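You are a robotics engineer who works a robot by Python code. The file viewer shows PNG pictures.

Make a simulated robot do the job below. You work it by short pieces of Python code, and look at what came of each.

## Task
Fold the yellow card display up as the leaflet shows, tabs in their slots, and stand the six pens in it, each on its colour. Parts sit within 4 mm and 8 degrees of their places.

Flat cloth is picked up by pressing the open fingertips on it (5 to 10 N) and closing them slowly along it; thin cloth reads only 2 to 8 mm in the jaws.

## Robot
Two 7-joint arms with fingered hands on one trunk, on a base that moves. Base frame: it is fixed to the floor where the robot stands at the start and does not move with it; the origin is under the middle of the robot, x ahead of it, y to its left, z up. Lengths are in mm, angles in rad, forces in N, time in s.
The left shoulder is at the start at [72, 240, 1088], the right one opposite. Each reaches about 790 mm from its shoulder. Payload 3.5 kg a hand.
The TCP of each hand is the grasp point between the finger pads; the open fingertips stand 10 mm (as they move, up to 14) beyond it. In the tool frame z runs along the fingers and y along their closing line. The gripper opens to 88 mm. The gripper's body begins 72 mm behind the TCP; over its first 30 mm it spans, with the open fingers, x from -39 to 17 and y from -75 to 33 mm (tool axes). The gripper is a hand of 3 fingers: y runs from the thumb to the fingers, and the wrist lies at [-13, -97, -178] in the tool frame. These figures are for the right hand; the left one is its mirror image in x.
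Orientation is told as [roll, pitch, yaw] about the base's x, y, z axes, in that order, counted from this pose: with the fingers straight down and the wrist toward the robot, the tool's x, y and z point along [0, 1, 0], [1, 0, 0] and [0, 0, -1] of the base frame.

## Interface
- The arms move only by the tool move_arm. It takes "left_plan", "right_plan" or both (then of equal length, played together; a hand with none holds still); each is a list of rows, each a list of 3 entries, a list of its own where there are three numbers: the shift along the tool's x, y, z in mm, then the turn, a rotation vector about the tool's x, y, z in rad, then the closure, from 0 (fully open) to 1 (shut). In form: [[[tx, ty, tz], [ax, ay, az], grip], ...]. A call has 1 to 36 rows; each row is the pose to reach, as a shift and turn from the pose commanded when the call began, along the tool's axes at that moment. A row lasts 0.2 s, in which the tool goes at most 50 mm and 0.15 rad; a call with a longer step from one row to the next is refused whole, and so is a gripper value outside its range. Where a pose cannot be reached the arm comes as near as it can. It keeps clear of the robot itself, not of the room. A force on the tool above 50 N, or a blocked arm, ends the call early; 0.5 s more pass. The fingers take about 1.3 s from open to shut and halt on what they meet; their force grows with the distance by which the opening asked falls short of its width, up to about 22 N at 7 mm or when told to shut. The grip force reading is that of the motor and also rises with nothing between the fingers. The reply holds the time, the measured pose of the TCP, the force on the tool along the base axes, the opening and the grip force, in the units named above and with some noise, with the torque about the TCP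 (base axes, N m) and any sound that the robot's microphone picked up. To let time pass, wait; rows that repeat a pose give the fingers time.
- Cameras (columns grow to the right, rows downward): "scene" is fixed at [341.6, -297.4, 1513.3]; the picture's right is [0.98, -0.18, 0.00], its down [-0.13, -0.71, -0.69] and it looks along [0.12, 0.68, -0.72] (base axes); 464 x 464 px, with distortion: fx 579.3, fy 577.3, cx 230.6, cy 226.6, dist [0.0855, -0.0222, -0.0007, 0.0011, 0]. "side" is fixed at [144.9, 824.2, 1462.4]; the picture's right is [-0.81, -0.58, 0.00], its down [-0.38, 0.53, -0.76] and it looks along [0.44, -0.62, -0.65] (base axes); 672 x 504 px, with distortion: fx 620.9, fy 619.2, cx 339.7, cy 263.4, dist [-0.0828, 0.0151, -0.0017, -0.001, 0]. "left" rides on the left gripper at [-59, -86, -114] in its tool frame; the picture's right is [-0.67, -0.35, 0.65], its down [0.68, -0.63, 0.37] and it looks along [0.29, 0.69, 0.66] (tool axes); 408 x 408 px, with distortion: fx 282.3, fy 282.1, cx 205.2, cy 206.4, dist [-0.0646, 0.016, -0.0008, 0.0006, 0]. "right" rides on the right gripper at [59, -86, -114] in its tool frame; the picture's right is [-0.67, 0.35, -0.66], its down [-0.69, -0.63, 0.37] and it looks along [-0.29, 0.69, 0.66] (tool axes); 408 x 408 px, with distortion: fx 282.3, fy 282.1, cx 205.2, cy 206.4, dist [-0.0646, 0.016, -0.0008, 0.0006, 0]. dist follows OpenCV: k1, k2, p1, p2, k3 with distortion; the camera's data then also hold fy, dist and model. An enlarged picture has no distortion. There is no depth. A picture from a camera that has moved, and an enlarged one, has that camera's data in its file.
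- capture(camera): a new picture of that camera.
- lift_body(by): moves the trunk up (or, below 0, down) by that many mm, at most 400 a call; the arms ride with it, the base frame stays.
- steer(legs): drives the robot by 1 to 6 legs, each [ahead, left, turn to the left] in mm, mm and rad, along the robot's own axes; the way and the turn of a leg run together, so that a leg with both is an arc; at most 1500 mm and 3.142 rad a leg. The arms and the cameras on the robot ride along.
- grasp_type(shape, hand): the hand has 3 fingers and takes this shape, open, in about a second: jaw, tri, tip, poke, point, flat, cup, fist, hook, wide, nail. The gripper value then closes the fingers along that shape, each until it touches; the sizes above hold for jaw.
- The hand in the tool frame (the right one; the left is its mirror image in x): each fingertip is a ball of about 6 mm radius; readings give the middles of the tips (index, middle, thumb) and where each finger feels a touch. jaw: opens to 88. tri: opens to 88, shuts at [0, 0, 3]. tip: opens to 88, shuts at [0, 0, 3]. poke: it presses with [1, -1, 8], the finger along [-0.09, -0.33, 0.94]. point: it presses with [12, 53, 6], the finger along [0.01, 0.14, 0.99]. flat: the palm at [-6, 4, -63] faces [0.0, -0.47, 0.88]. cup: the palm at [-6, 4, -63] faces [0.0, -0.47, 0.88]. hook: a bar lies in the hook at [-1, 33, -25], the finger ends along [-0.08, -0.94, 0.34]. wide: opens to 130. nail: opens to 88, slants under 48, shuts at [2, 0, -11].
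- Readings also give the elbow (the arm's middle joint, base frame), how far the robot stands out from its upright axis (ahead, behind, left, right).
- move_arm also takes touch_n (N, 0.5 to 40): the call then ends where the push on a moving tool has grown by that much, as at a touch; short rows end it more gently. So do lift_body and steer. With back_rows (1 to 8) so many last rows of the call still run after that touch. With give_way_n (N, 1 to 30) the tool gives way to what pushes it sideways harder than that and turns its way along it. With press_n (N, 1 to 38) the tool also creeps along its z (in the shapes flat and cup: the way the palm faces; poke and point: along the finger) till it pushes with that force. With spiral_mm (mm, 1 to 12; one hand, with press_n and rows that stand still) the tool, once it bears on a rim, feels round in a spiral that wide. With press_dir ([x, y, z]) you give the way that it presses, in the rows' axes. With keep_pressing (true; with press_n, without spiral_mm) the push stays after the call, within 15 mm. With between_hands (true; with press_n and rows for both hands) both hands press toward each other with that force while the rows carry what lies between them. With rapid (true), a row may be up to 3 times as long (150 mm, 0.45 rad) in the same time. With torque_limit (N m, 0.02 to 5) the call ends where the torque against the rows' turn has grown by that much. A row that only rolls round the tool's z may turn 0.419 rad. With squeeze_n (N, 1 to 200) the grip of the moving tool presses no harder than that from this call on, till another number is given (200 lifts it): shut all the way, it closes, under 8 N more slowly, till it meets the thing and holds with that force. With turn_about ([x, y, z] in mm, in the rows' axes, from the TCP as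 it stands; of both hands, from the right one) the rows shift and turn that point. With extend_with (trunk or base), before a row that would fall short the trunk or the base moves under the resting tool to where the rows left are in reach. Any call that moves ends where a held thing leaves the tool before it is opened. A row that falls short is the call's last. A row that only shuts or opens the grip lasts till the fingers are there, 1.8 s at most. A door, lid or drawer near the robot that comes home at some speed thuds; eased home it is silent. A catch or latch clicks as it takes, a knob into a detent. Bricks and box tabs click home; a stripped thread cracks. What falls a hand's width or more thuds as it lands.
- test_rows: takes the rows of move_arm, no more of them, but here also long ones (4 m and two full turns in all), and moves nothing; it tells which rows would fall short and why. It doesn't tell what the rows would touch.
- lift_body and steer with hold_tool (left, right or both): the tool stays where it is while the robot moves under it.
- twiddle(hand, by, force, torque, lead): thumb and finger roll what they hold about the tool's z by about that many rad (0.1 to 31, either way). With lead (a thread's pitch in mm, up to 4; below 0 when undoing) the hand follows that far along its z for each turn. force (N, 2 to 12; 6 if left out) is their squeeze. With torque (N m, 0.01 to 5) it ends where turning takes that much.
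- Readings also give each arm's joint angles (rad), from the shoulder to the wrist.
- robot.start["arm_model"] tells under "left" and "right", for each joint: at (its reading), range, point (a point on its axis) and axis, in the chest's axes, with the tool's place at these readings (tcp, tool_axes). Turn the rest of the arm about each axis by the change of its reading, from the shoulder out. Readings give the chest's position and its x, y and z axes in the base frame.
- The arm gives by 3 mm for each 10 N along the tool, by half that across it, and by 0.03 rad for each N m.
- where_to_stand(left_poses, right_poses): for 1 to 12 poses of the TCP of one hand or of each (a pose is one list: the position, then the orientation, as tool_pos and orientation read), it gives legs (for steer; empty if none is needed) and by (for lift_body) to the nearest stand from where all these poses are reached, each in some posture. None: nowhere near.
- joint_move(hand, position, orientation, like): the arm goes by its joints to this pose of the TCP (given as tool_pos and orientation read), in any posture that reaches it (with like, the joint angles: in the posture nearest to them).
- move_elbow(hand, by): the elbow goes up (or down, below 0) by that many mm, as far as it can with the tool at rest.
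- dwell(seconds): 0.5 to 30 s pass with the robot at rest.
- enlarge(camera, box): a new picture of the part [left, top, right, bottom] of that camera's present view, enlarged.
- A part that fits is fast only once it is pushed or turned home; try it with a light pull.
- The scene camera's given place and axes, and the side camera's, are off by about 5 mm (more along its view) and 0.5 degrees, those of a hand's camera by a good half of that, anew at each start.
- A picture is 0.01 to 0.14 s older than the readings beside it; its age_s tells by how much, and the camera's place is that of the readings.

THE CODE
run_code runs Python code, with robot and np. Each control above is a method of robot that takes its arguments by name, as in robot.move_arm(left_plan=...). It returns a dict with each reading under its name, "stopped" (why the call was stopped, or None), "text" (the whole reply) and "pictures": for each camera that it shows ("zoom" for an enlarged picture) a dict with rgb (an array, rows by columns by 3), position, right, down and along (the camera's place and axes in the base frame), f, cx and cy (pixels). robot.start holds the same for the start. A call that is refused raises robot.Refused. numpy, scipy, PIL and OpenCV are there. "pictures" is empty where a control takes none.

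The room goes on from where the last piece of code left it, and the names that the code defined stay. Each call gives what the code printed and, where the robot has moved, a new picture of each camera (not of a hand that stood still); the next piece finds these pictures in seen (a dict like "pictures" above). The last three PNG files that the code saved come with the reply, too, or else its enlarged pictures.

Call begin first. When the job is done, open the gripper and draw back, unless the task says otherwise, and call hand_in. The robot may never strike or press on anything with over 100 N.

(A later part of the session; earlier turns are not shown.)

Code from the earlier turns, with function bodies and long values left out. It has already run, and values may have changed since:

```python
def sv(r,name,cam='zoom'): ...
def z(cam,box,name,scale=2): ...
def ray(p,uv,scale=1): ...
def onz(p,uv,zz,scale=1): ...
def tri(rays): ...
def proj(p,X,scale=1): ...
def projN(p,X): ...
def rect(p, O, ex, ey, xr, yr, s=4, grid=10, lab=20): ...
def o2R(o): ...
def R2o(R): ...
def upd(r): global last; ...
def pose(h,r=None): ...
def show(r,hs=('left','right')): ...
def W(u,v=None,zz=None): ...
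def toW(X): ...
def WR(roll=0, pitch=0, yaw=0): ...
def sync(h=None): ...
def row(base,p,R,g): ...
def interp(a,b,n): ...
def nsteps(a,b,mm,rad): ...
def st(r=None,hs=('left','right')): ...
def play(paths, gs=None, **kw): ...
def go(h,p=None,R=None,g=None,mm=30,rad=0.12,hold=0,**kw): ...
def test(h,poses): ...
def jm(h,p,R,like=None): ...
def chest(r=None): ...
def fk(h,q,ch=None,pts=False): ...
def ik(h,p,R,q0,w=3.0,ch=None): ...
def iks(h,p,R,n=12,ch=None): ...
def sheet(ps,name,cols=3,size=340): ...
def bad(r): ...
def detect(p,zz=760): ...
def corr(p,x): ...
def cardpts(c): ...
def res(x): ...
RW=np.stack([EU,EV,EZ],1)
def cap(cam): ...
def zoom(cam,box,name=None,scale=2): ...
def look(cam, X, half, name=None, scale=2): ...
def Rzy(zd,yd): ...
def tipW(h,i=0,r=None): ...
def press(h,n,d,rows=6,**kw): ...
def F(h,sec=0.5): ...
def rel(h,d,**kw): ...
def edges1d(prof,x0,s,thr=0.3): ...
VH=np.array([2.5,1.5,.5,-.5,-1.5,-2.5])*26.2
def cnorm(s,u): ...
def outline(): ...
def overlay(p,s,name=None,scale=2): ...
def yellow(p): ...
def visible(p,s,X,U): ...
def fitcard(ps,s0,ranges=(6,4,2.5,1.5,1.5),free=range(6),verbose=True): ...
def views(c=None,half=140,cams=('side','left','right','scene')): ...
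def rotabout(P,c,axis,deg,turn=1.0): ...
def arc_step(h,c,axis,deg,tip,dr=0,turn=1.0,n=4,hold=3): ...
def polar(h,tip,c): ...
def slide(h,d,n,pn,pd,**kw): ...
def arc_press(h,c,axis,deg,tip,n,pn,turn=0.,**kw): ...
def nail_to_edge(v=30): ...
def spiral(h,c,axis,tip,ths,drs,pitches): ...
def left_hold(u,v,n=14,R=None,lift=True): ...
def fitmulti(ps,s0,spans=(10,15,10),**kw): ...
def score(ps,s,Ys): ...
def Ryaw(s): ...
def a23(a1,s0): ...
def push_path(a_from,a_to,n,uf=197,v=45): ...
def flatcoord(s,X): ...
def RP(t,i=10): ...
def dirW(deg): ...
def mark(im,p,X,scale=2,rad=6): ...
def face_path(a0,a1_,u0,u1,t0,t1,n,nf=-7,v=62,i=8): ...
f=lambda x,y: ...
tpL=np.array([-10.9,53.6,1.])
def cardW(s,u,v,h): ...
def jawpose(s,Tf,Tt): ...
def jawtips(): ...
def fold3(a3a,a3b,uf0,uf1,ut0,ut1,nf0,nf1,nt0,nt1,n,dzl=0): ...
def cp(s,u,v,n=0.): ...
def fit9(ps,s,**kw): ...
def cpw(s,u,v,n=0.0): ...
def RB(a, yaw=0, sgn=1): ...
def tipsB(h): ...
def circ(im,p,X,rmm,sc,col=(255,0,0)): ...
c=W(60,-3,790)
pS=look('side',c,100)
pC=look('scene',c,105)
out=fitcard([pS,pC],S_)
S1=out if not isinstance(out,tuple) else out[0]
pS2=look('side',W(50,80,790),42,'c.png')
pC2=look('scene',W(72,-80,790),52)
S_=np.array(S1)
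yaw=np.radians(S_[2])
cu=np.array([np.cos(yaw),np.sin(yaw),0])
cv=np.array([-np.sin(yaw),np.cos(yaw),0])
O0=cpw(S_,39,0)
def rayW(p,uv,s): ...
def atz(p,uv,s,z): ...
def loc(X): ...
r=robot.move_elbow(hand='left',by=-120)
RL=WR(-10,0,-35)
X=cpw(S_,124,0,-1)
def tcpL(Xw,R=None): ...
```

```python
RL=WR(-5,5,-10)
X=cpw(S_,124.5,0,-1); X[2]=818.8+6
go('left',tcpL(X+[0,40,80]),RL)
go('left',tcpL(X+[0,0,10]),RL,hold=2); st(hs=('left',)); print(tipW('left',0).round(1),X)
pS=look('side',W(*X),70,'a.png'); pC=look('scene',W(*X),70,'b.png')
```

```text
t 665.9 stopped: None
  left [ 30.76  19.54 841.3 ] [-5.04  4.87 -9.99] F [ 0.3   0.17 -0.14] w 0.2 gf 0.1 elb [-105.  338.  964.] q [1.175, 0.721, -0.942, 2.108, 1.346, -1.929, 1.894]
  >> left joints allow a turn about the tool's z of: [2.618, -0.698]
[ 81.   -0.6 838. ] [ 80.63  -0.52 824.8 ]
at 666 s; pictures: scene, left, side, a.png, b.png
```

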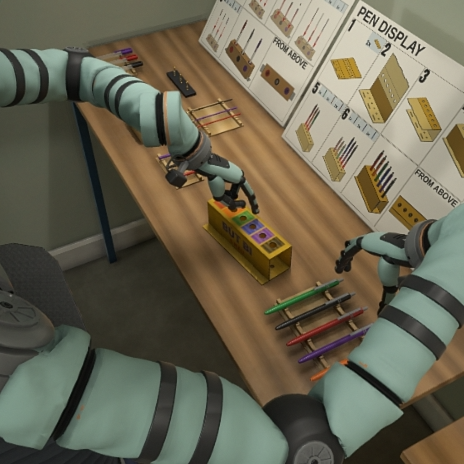

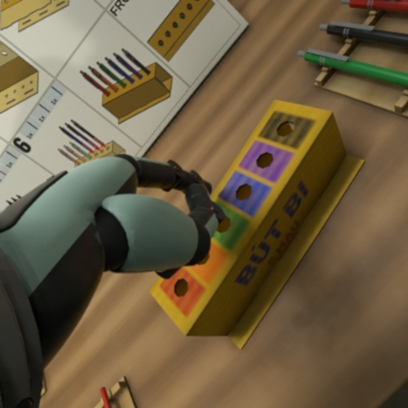

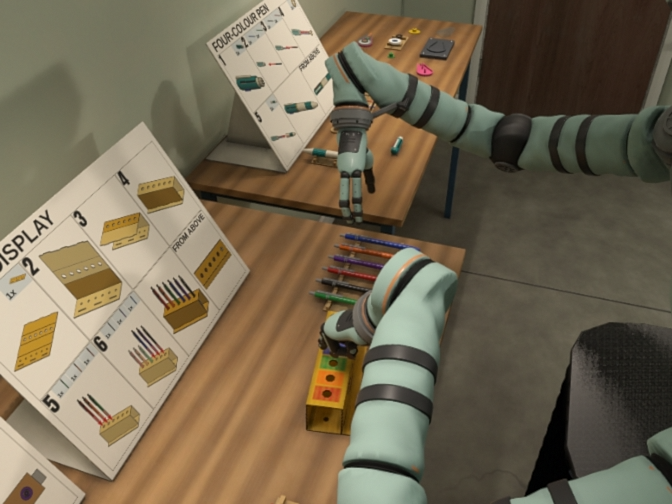

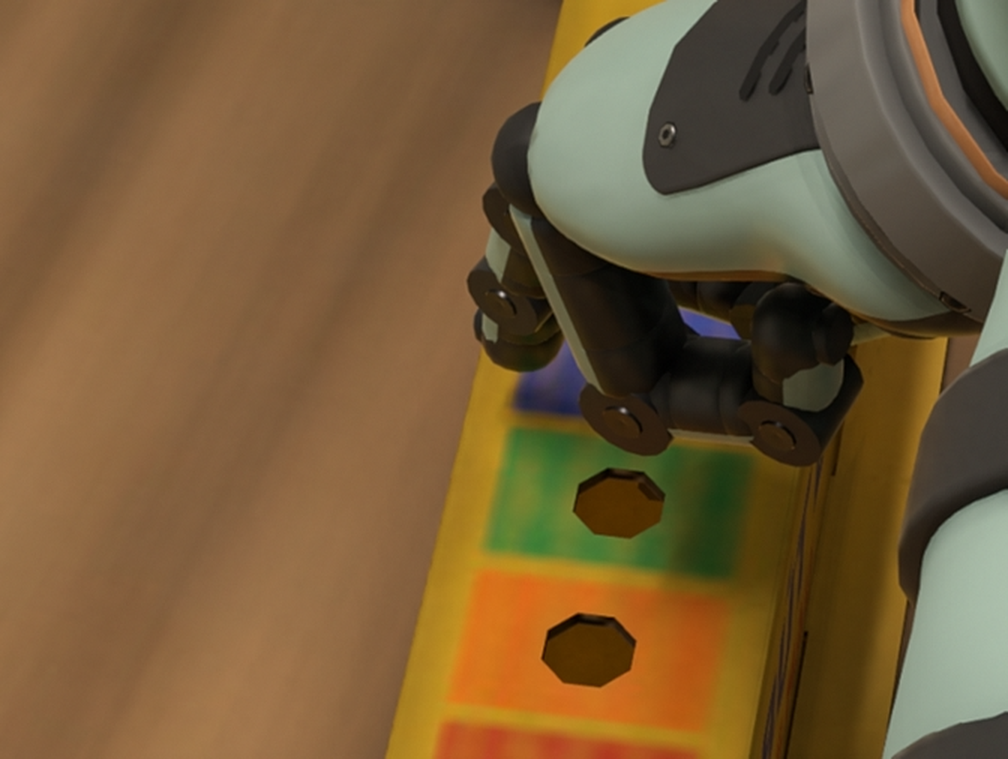

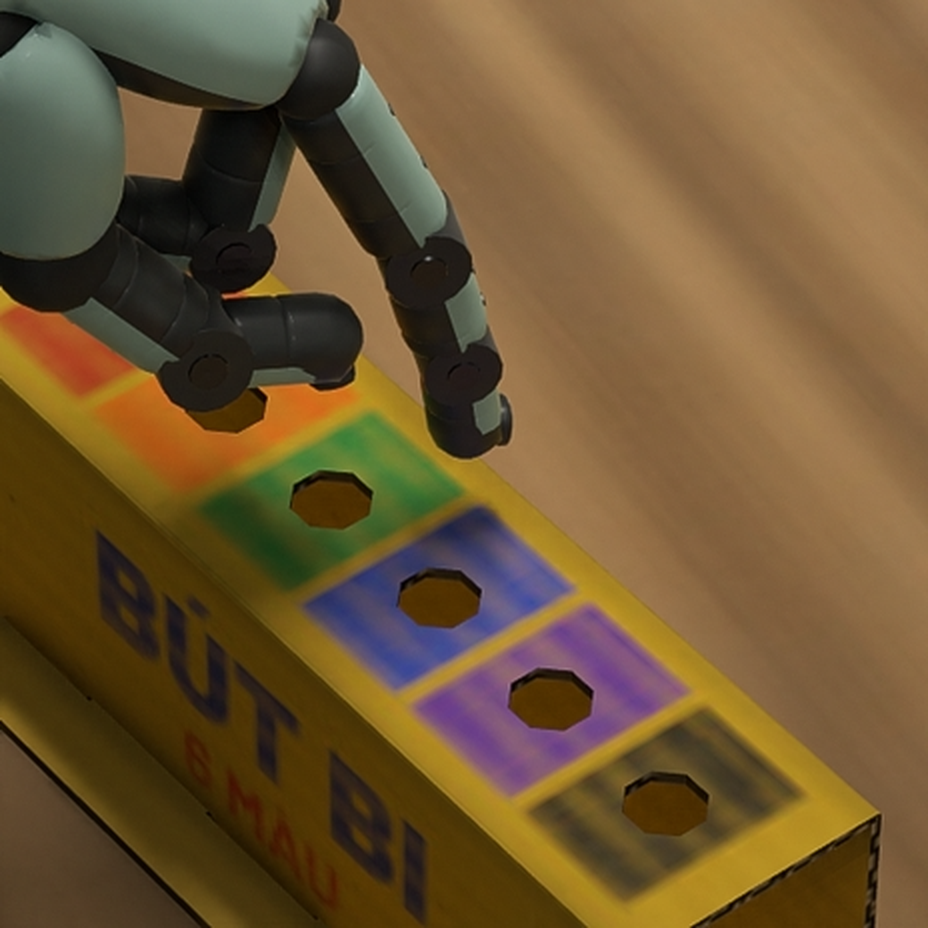

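```python
from scipy.ndimage import map_coordinates, gaussian_filter, gaussian_filter1d
from scipy.optimize import least_squares
def WB(Xs): return np.array([W(*x) for x in np.atleast_2d(Xs)])
_O=W(0,0,0)
def WBv(Xs): return np.asarray(Xs)@RW.T+_O
def samp(p,XW):
    sh=XW.shape[:-1]; uv=np.asarray(projN(p,WBv(XW.reshape(-1,3)))).reshape(-1,2)
    im=p['rgb'].astype(float)
    return np.stack([map_coordinates(im[...,k],[uv[:,1],uv[:,0]],order=1,mode='nearest') for k in range(3)],-1).reshape(*sh,3)
def fithole(p,X,r,rng=(2.5,1.2,0.8)):
    X=np.array(X,float); th=np.linspace(0,2*np.pi,48,endpoint=False)
    D=np.stack([np.cos(th),np.sin(th),0*th],1)
    for w in rng:
        rs=np.arange(max(r-w,0.5),r+w,0.05)
        I=samp(p,X+D[:,None,:]*rs[None,:,None])
        G=gaussian_filter1d(np.sqrt(I+4),4,axis=1,order=1,mode='nearest'); g=np.linalg.norm(G,axis=2)*(G.sum(2)>0)
        k=g.argmax(1); P=X[:2]+D[:,:2]*rs[k][:,None]
        s=least_squares(lambda a:np.linalg.norm(P-a[:2],axis=1)-a[2],[X[0],X[1],r],loss='cauchy',f_scale=0.25)
        X[:2]=s.x[:2]
    return X,s.x[2],np.median(abs(s.fun))
ZT=818.8; ZB=762.0
def topH(i): X=cpw(S_,141.7,VH[i],-1); X[2]=ZT; return X
def baseH(i): X=cpw(S_,39,VH[i]); X[2]=ZB; return X
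def shear(names=(None,None)):
    out={}
    for cam,i,nm in (('side',0,names[0]),('scene',5,names[1])):
        a,b=topH(i),baseH(i)
        p=look(cam,W(*(a+b)/2),45,nm)
        A,ra,ea=fithole(p,a,5.9); B,rb,eb=fithole(p,b,3.6)
        d=A-B; out[cam]=(A,B)
        print(cam,'top',A[:2].round(2),round(ra,2),round(ea,2),'base',B[:2].round(2),round(rb,2),round(eb,2),'shear cu %.2f cv %.2f'%(d@cu,d@cv))
    return out
o=shear()
r=rel('left',[0,0,-10],mm=5); 
r=press('left',3,[0,0,-1],rows=10); st(hs=('left',)); print(tipW('left',0).round(1))
o=shear()
```

```text
side top [52.78 61.77] 6.24 0.11 base [55.26 61.74] 3.65 0.05 shear cu -2.44 cv 0.43
scene top [ 74.26 -68.8 ] 6.2 0.13 base [ 77.04 -67.89] 3.62 0.08 shear cu -2.89 cv -0.45
t 668.9 stopped: None
  left [ 29.92  20.86 826.  ] [-4.98  4.58 -9.81] F [-0.11  0.11  1.54] w 80.3 gf 0.0 elb [-108.  338.  952.] q [1.136, 0.716, -0.955, 2.1, 1.283, -1.892, 1.868]
  >> left_touch: [[-8.7, 58.3, 2.6], -, -]
  >> left joints allow a turn about the tool's z of: [2.793, -0.698]
[ 80.6   0.2 823.7]
side top [53.08 61.77] 6.23 0.12 base [55.29 61.72] 3.65 0.08 shear cu -2.17 cv 0.42
scene top [ 74.7  -68.72] 6.19 0.12 base [ 77.11 -67.9 ] 3.6 0.07 shear cu -2.52 cv -0.41
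at 669 s; pictures: scene, left, side, 776_zoom.png, 780_zoom.png, 782_zoom.png
```

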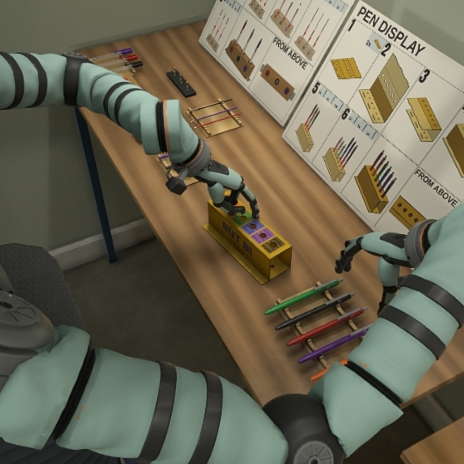

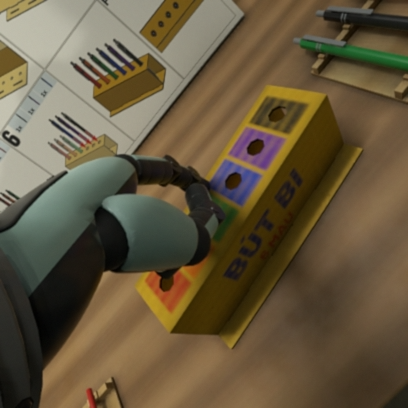

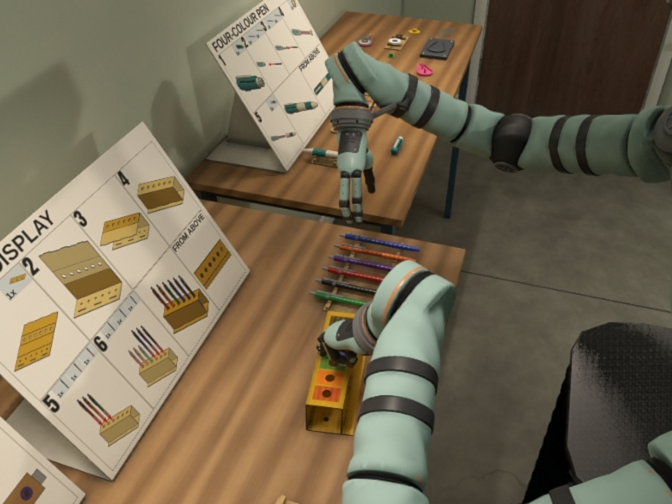

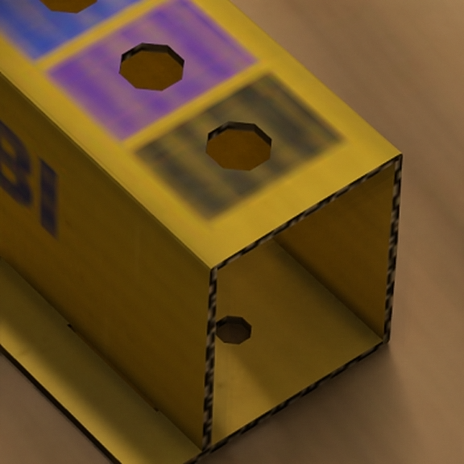

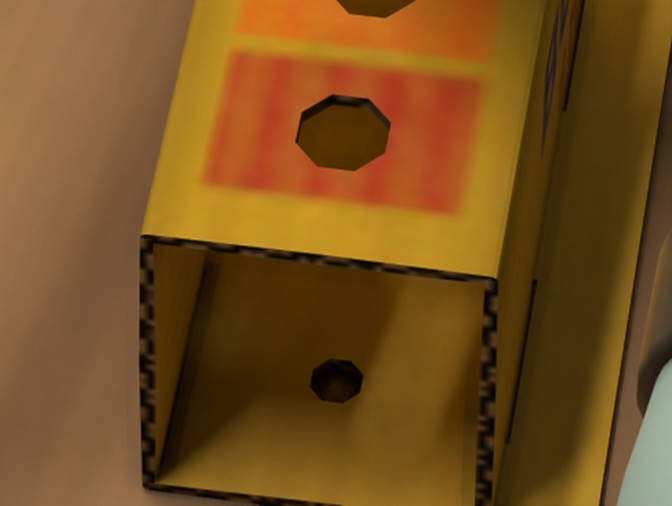

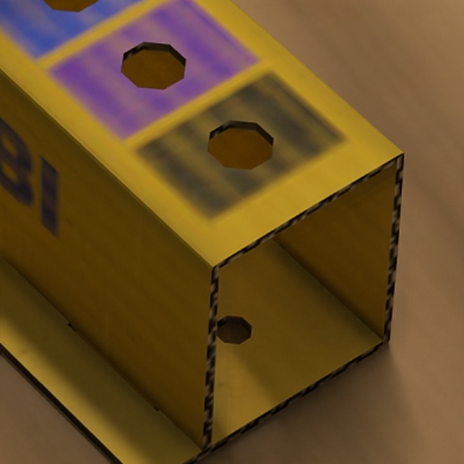

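```python
ZT=819.2
r=press('left',4,[0,0,-1],rows=6); 
r=slide('left',cu*3.5,7,4,[0,0,-1]); st(hs=('left',)); print(tipW('left',0).round(1))
o=shear(('a.png','b.png'))
```

```text
t 672.0 stopped: None
  left [ 33.32  21.98 826.4 ] [-5.1   4.47 -9.93] F [-0.71  1.07  3.8 ] w 80.7 gf 0.0 elb [-108.  335.  957.] q [1.14, 0.714, -0.951, 2.089, 1.279, -1.885, 1.855]
  >> left_touch: [[-9.3, 56.1, 4.2], -, -]
  >> left joints allow a turn about the tool's z of: [2.793, -0.698]
[ 83.3   2.1 824. ]
side top [55.26 61.88] 6.22 0.12 base [55.8 61.3] 3.64 0.08 shear cu -0.44 cv 0.65
scene top [ 76.99 -68.19] 6.13 0.13 base [ 77.85 -67.47] 3.5 0.1 shear cu -0.96 cv -0.57
at 672 s; pictures: scene, side, a.png, b.png
```

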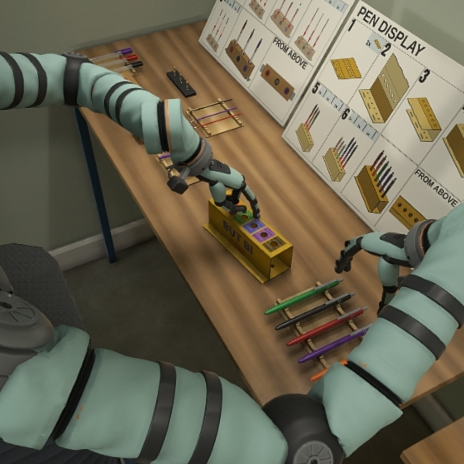

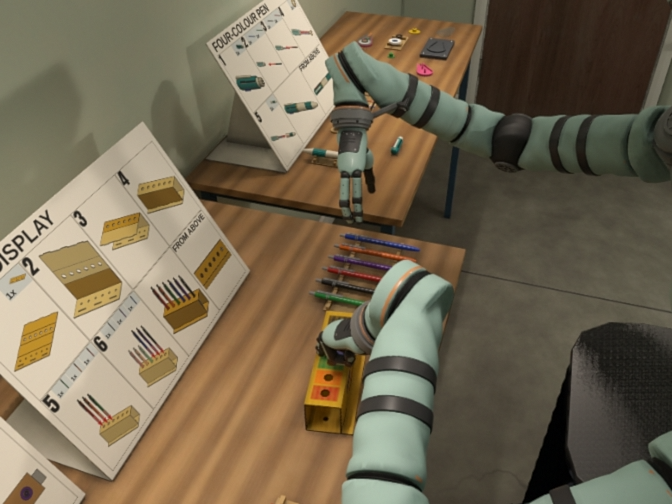

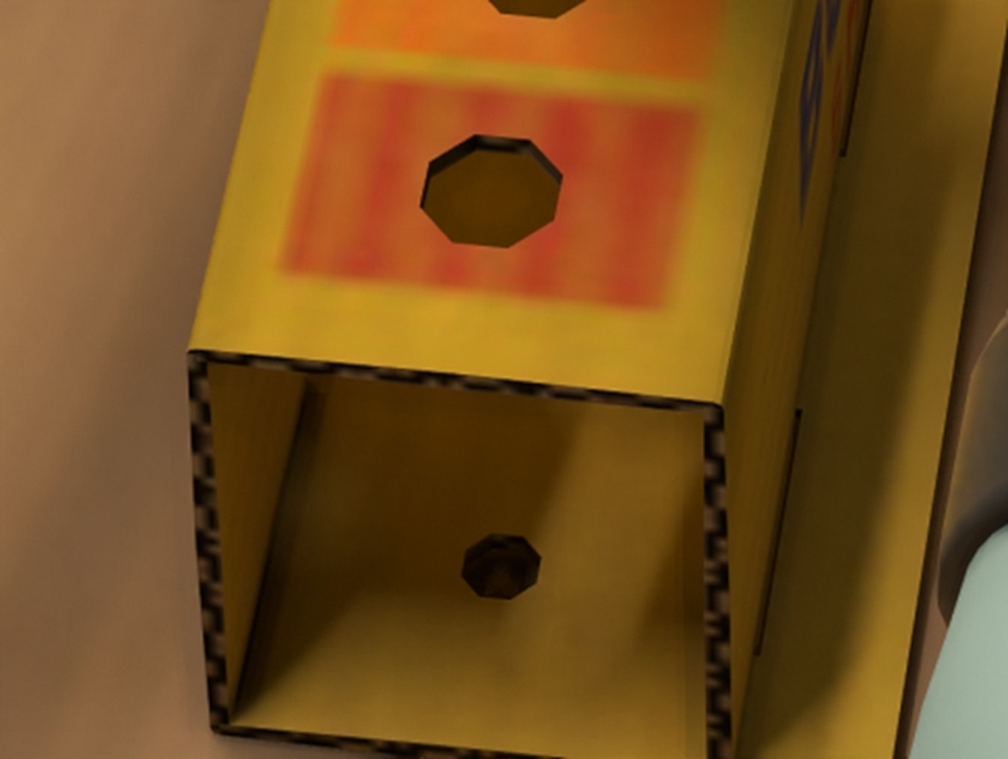

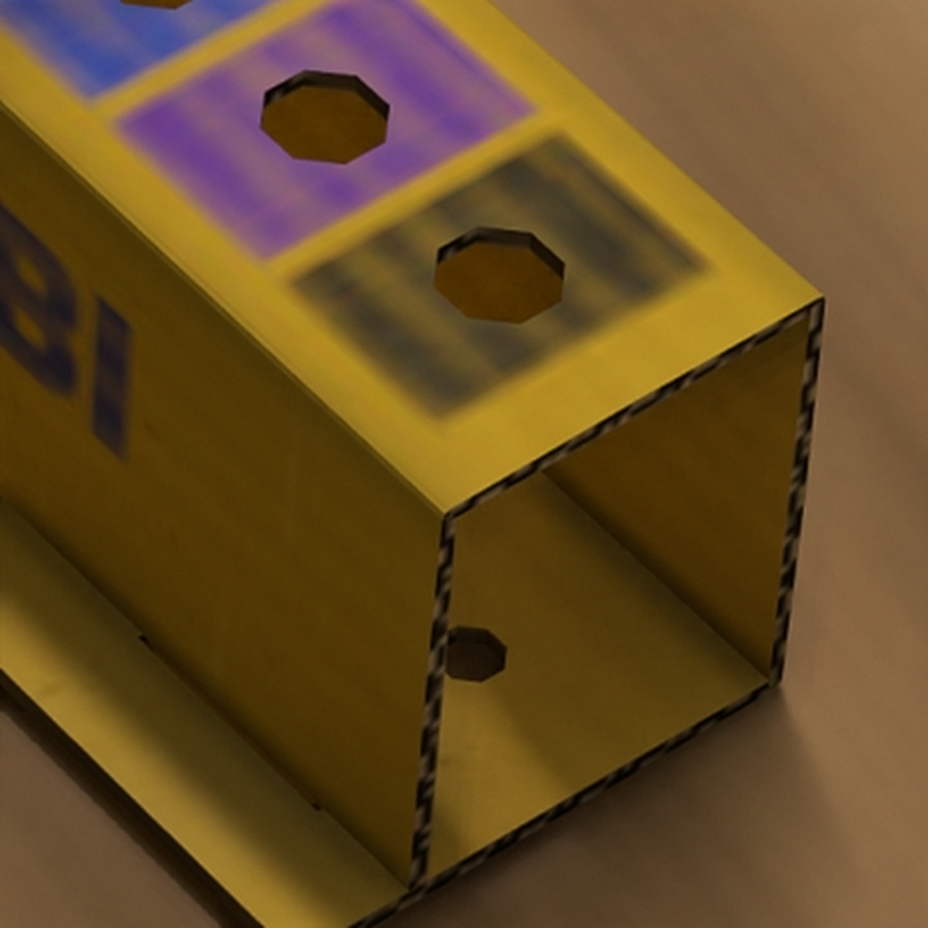

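```python
r=slide('left',-cu*2.5,5,3,[0,0,-1])
r=rel('left',[0,0,8],mm=2); o=shear()
sync('left')
X=cpw(S_,157,0,-1); X[2]=819+6
t=tipW('left',0); d=X-t; d[2]=0
r=rel('left',d,mm=10); print(tipW('left',0).round(1),X)
r=rel('left',[0,0,-(tipW('left',0)[2]-826)],mm=3)
r=press('left',4,[0,0,-1],rows=10); st(hs=('left',)); print(tipW('left',0).round(1))
o=shear()
r=slide('left',cu*3.5,7,4,[0,0,-1]); st(hs=('left',)); print(tipW('left',0).round(1))
o=shear(('a.png','b.png'))
```

```text
side top [52.35 62.7 ] 6.23 0.12 base [54.93 62.39] 3.64 0.06 shear cu -2.49 cv 0.73
scene top [ 74.27 -68.37] 6.2 0.1 base [ 77.27 -67.16] 3.61 0.07 shear cu -3.16 cv -0.70
[ 47.3  -6.2 831.4] [ 48.6   -5.83 825.  ]
t 678.9 stopped: None
  left [ -1.93  13.22 825.5 ] [-5.21  4.53 -9.87] F [-0.5   0.1   2.81] w 80.9 gf 0.0 elb [-107.  337.  952.] q [1.14, 0.705, -1.0, 2.196, 1.297, -1.977, 2.004]
  >> left_touch: [[-9.6, 56.4, 3.9], -, -]
  >> left joints allow a turn about the tool's z of: [2.967, -0.524]
[ 47.6  -7.3 822. ]
side top [52.36 62.71] 6.23 0.12 base [54.95 62.4 ] 3.65 0.08 shear cu -2.51 cv 0.73
scene top [ 74.26 -68.38] 6.2 0.11 base [ 77.29 -67.15] 3.61 0.08 shear cu -3.18 cv -0.71
t 680.6 stopped: None
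  left [  1.18  14.43 826.4 ] [-5.16  4.35 -9.99] F [-2.07 -1.54  4.1 ] w 80.9 gf 0.1 elb [-106.  337.  949.] q [1.141, 0.707, -0.997, 2.189, 1.297, -1.969, 1.991]
  >> left_touch: [[-9.3, 56.5, 4.7], -, -]
  >> left joints allow a turn about the tool's z of: [2.967, -0.524]
[ 49.   -5.9 823.5]
side top [52.55 62.76] 6.23 0.12 base [55.01 62.42] 3.65 0.05 shear cu -2.37 cv 0.74
scene top [ 74.46 -68.33] 6.2 0.12 base [ 77.35 -67.14] 3.59 0.09 shear cu -3.05 cv -0.70
at 681 s; pictures: scene, left, side, a.png, b.png
```

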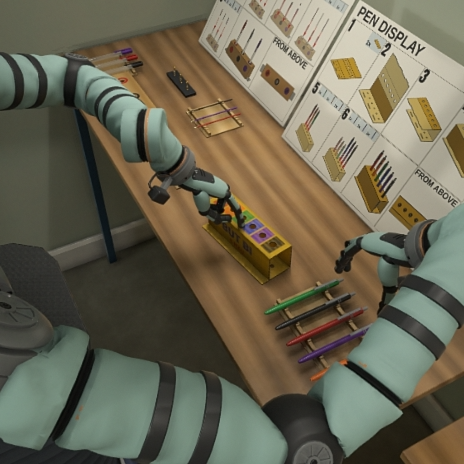

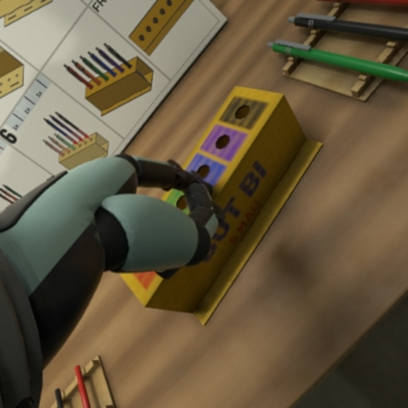

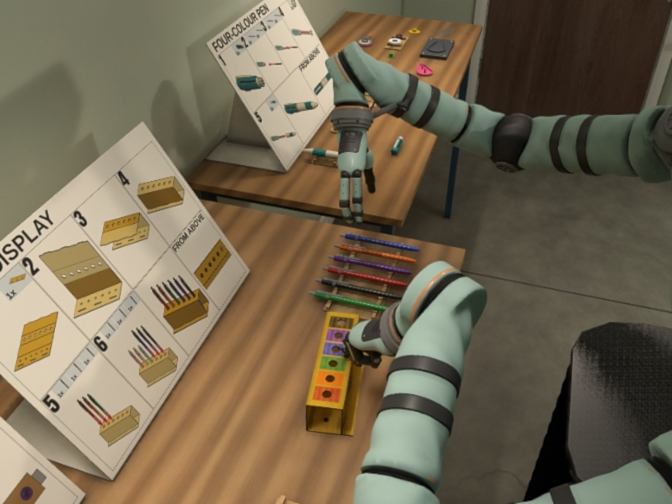

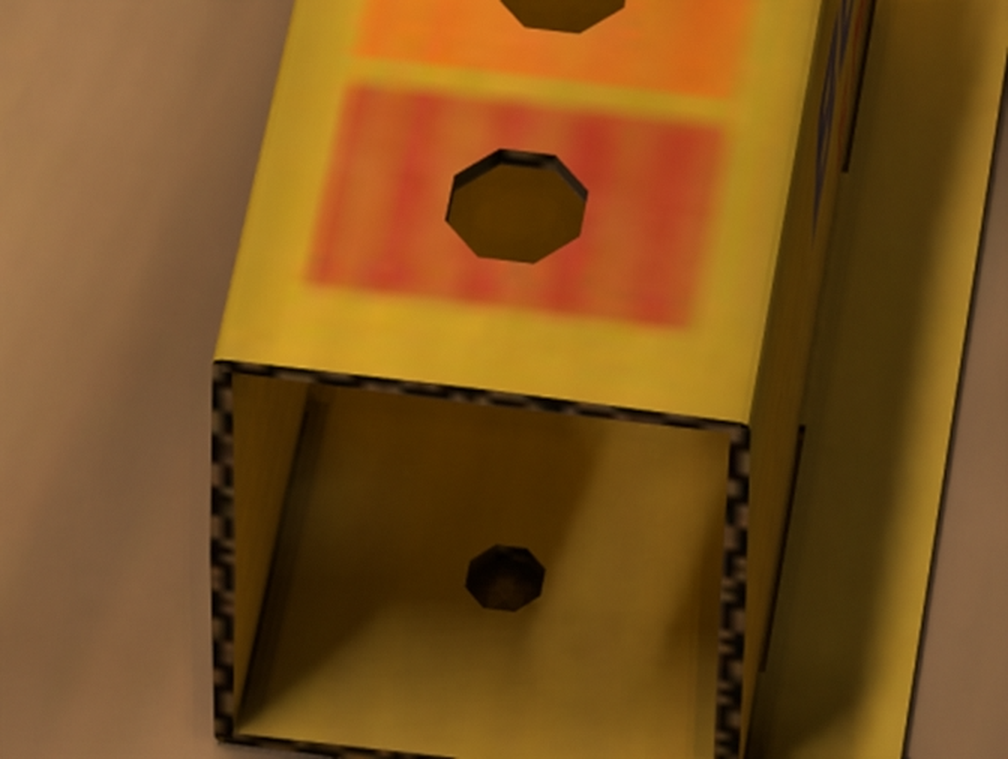

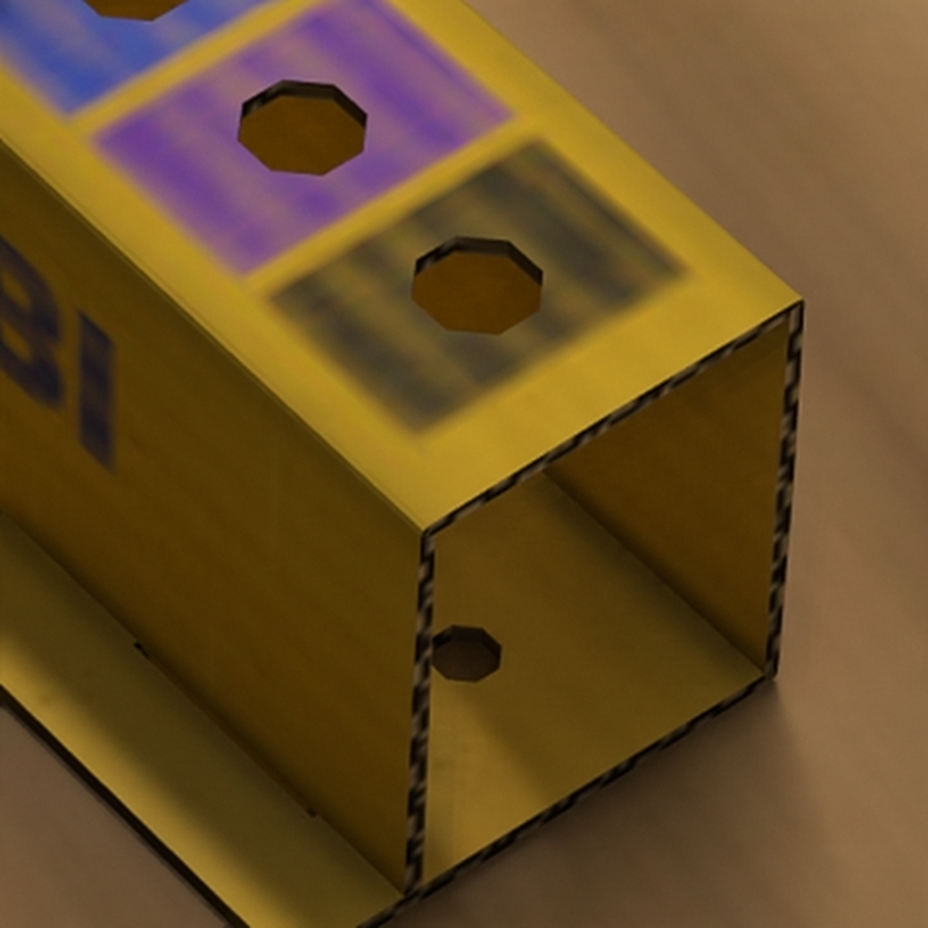

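```python
ZT=818.4
r=press('left',7,[0,0,-1],rows=6)
r=slide('left',cu*3,6,7,[0,0,-1]); st(hs=('left',)); print(tipW('left',0).round(1))
o=shear(('a.png','b.png'))
print(F('left',0.6))
```

```text
t 684.0 stopped: None
  left [  2.86  14.42 826.4 ] [-5.16  4.01 -9.99] F [-3.09 -1.11  7.7 ] w 0.1 gf 0.0 elb [-106.  338.  951.] q [1.138, 0.707, -0.995, 2.182, 1.285, -1.957, 1.977]
  >> left_touch: [[-9.0, 55.8, 4.7], -, -]
  >> left joints allow a turn about the tool's z of: [2.967, -0.698]
[ 52.1  -6.5 822.1]
side top [54.93 62.6 ] 6.24 0.11 base [56.99 62.87] 3.65 0.09 shear cu -2.08 cv 0.07
scene top [ 76.97 -67.32] 6.2 0.11 base [ 79.27 -66.78] 3.59 0.08 shear cu -2.37 cv -0.16
[-2.56  0.07  7.72]
at 685 s; pictures: scene, left, side, a.png, b.png
```

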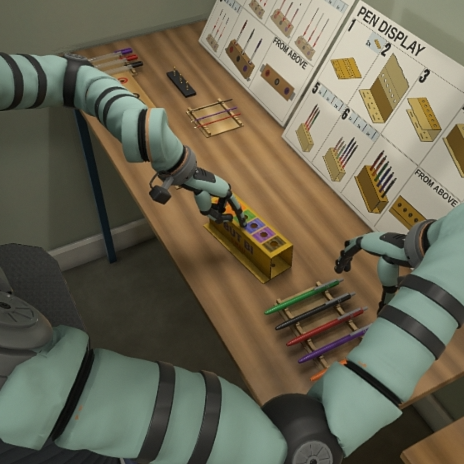

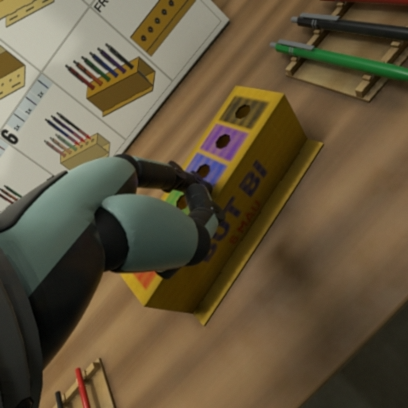

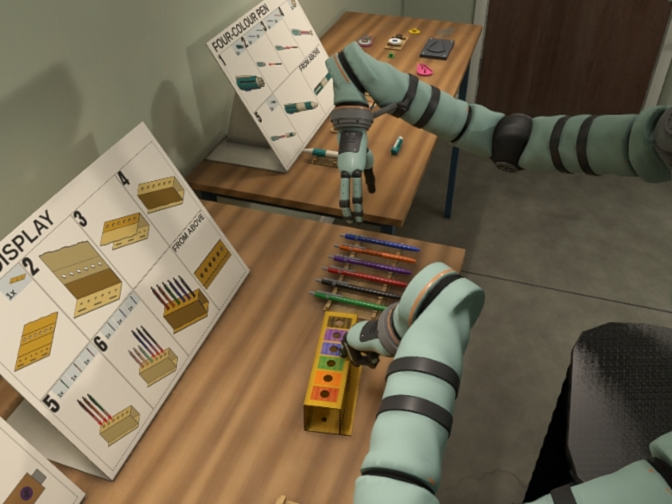

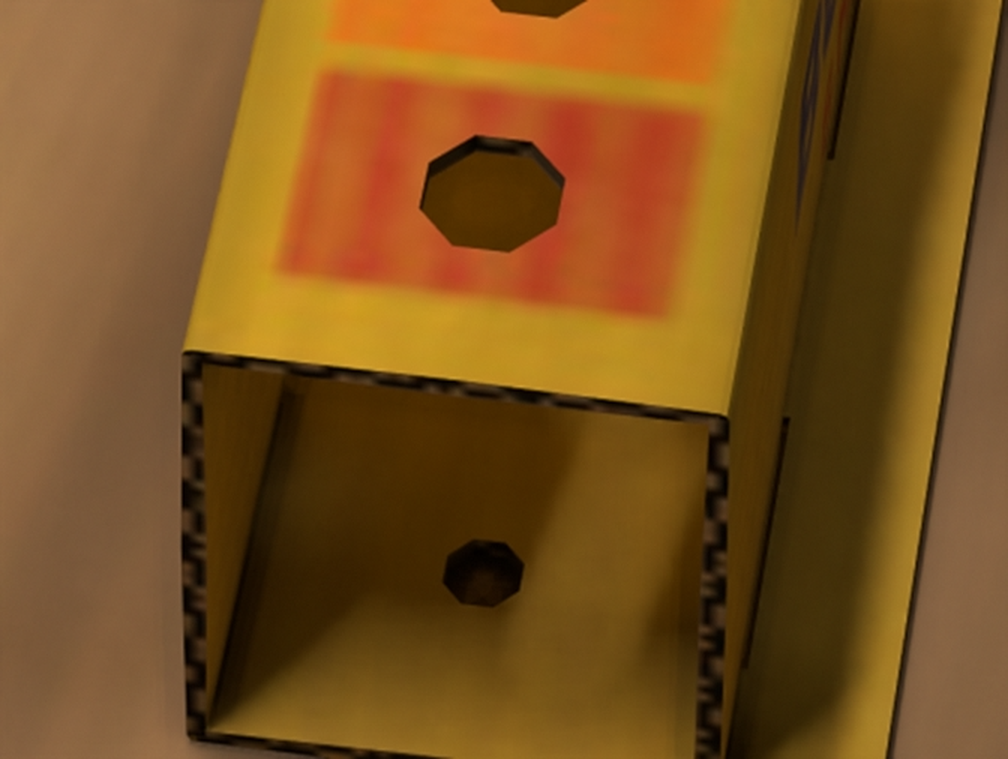

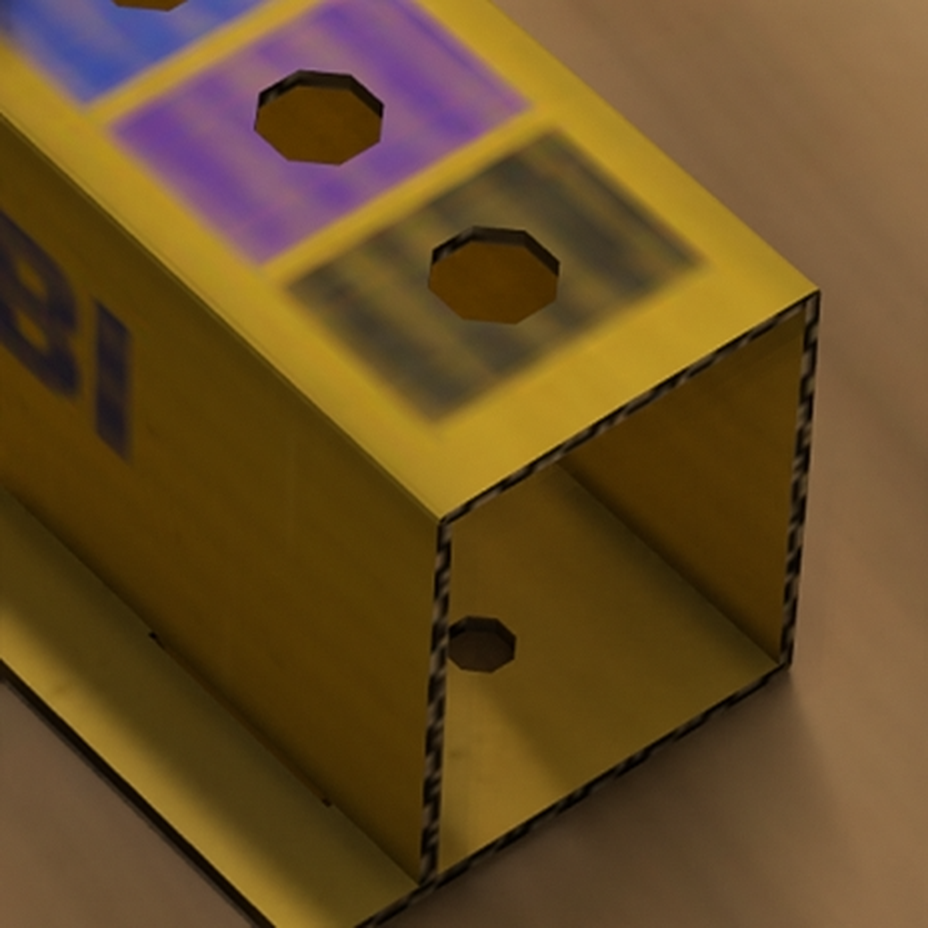

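```python
def shear(names=(None,None),verbose=True):
    global HT,HB
    out={}
    for cam,i,nm in (('side',0,names[0]),('scene',5,names[1])):
        a,b=HT[i].copy(),HB[i].copy(); a[2]=ZT; b[2]=ZB
        p=look(cam,W(*(a+b)/2),45,nm)
        A,ra,ea=fithole(p,a,6.2); B,rb,eb=fithole(p,b,3.6)
        d=A-B; out[cam]=(A,B)
        if verbose: print(cam,'top',A[:2].round(2),round(ra,2),round(ea,2),'base',B[:2].round(2),round(rb,2),round(eb,2),'shear cu %.2f cv %.2f'%(d@cu,d@cv))
    HT=np.linspace(out['side'][0],out['scene'][0],6); HB=np.linspace(out['side'][1],out['scene'][1],6)
    return out
HT=np.linspace(o['side'][0],o['scene'][0],6); HB=np.linspace(o['side'][1],o['scene'][1],6)
r=press('left',12,[0,0,-1],rows=6); print(tipW('left',0).round(1))
for k in range(2):
    r=slide('left',cu*2,5,12,[0,0,-1]); st(hs=('left',)); print(tipW('left',0).round(1))
    o=shear(('a.png','b.png'))
```

```text
[ 53.4  -6.4 823.6]
t 687.4 stopped: None
  left [  5.61  14.48 825.3 ] [-5.27  3.5  -9.99] F [-4.07 -0.58 12.4 ] w 80.4 gf 0.0 elb [-110.  337.  952.] q [1.129, 0.709, -0.993, 2.176, 1.262, -1.943, 1.963]
  >> left_touch: [[-9.3, 56.9, 4.1], -, -]
  >> left joints allow a turn about the tool's z of: [2.967, -0.698]
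[ 55.2  -6.4 823.6]
side top [56.59 62.65] 6.24 0.13 base [58.4  62.88] 3.65 0.09 shear cu -1.82 cv 0.07
scene top [ 78.51 -67.31] 6.19 0.12 base [ 80.52 -66.81] 3.62 0.08 shear cu -2.06 cv -0.17
t 688.6 stopped: None
  left [  6.48  15.88 825.1 ] [-5.27  3.5  -9.99] F [-4.3   0.33 12.  ] w 0.1 gf 0.0 elb [-110.  337.  952.] q [1.131, 0.709, -0.991, 2.171, 1.262, -1.936, 1.957]
  >> left_touch: [[-7.9, 58.3, 4.0], -, -]
  >> left joints allow a turn about the tool's z of: [2.967, -0.698]
[ 57.3  -4.  823. ]
side top [58.68 62.99] 6.24 0.11 base [60.4  63.26] 3.65 0.09 shear cu -1.74 cv 0.02
scene top [ 80.61 -66.94] 6.19 0.11 base [ 82.5  -66.42] 3.61 0.07 shear cu -1.95 cv -0.20
at 689 s; pictures: scene, left, side, a.png, b.png
```

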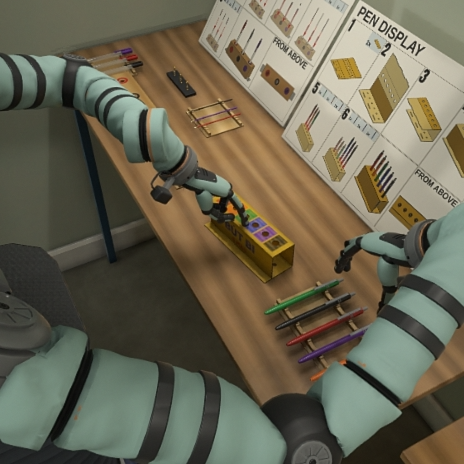

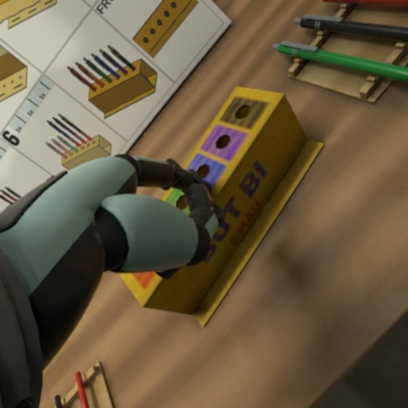

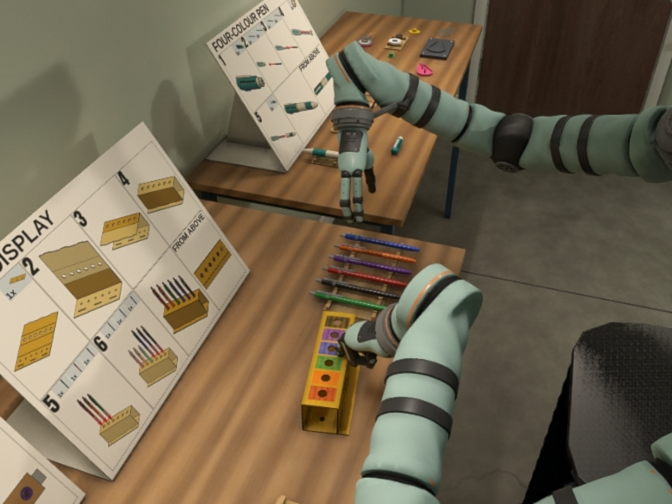

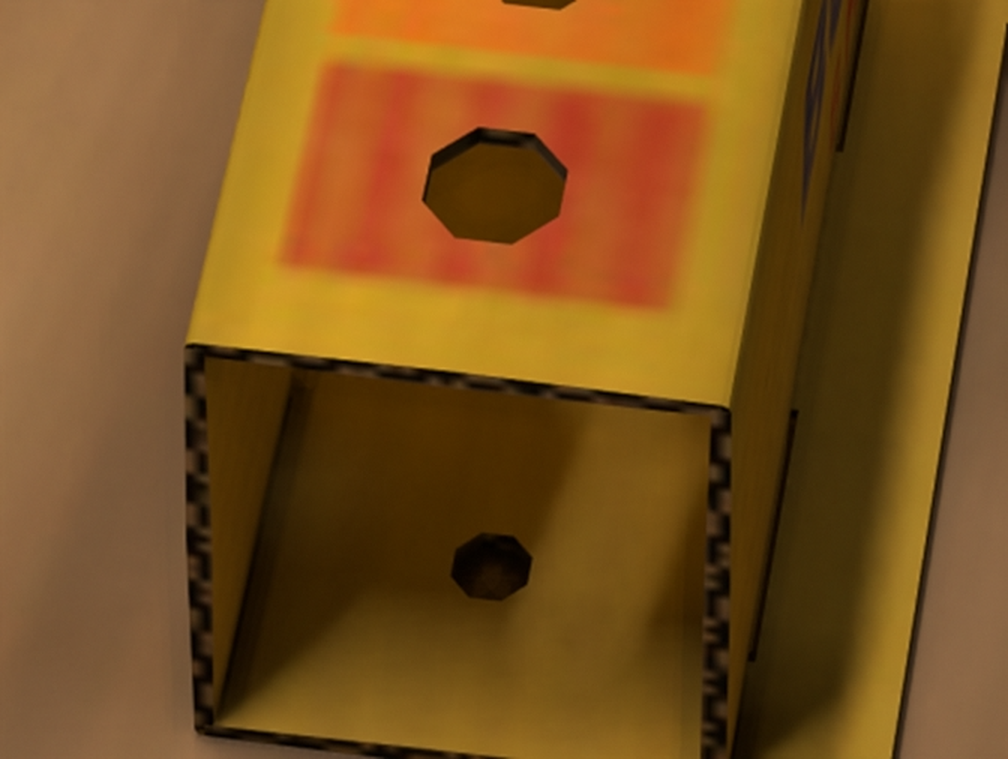

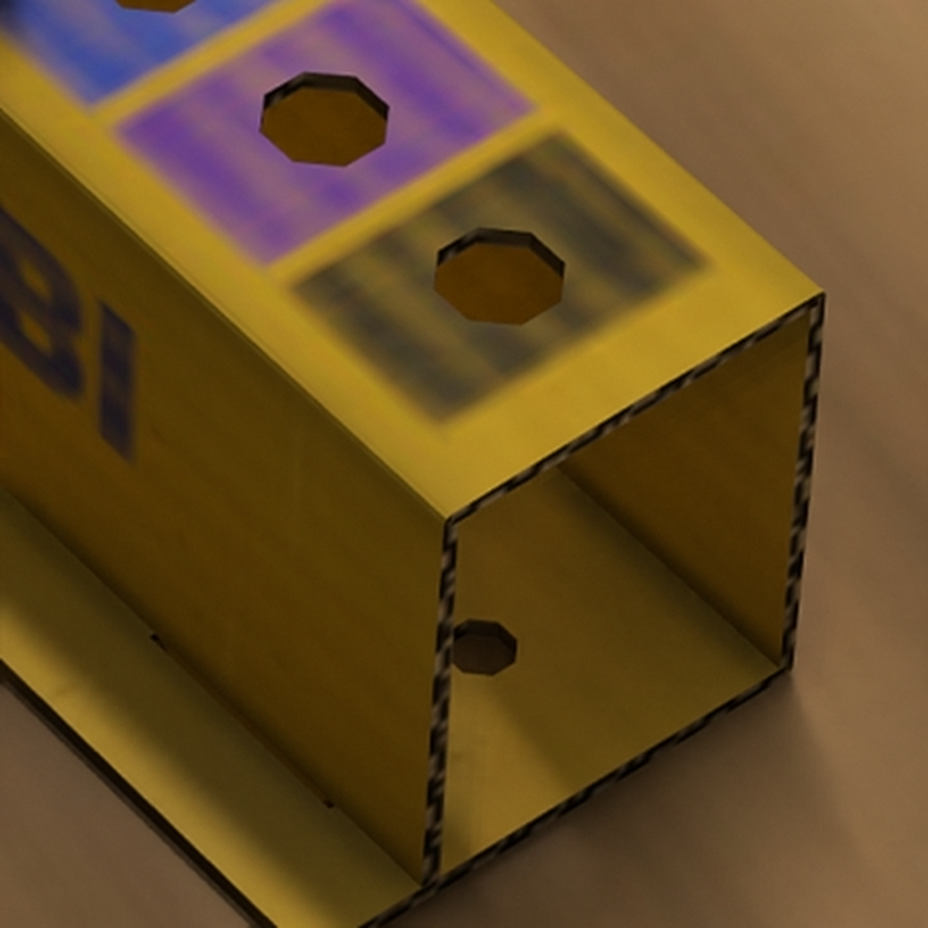

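```python
r=slide('left',-cu*1.5,4,8,[0,0,-1])
r=rel('left',[0,0,10],mm=2); st(hs=('left',)); o=shear()
r=robot.dwell(seconds=3); upd(r); o=shear(('a.png','b.png'))
```

```text
t 691.0 stopped: None
  left [  6.13  16.1  831.5 ] [-4.98  4.87 -9.7 ] F [ 0.   -0.32 -0.1 ] w 0.2 gf 0.1 elb [-105.  340.  961.] q [1.161, 0.714, -0.984, 2.176, 1.33, -1.97, 1.984]
  >> left joints allow a turn about the tool's z of: [2.793, -0.698]
side top [59.05 64.63] 6.24 0.1 base [61.26 64.96] 3.65 0.08 shear cu -2.24 cv 0.03
scene top [ 80.69 -65.37] 6.21 0.11 base [ 83.2  -64.77] 3.6 0.07 shear cu -2.58 cv -0.18
side top [59.01 64.55] 6.24 0.1 base [61.25 64.8 ] 3.65 0.05 shear cu -2.24 cv 0.12
scene top [ 80.7 -65.4] 6.21 0.11 base [ 83.19 -64.81] 3.6 0.09 shear cu -2.56 cv -0.17
at 694 s; pictures: scene, left, side, a.png, b.png
```

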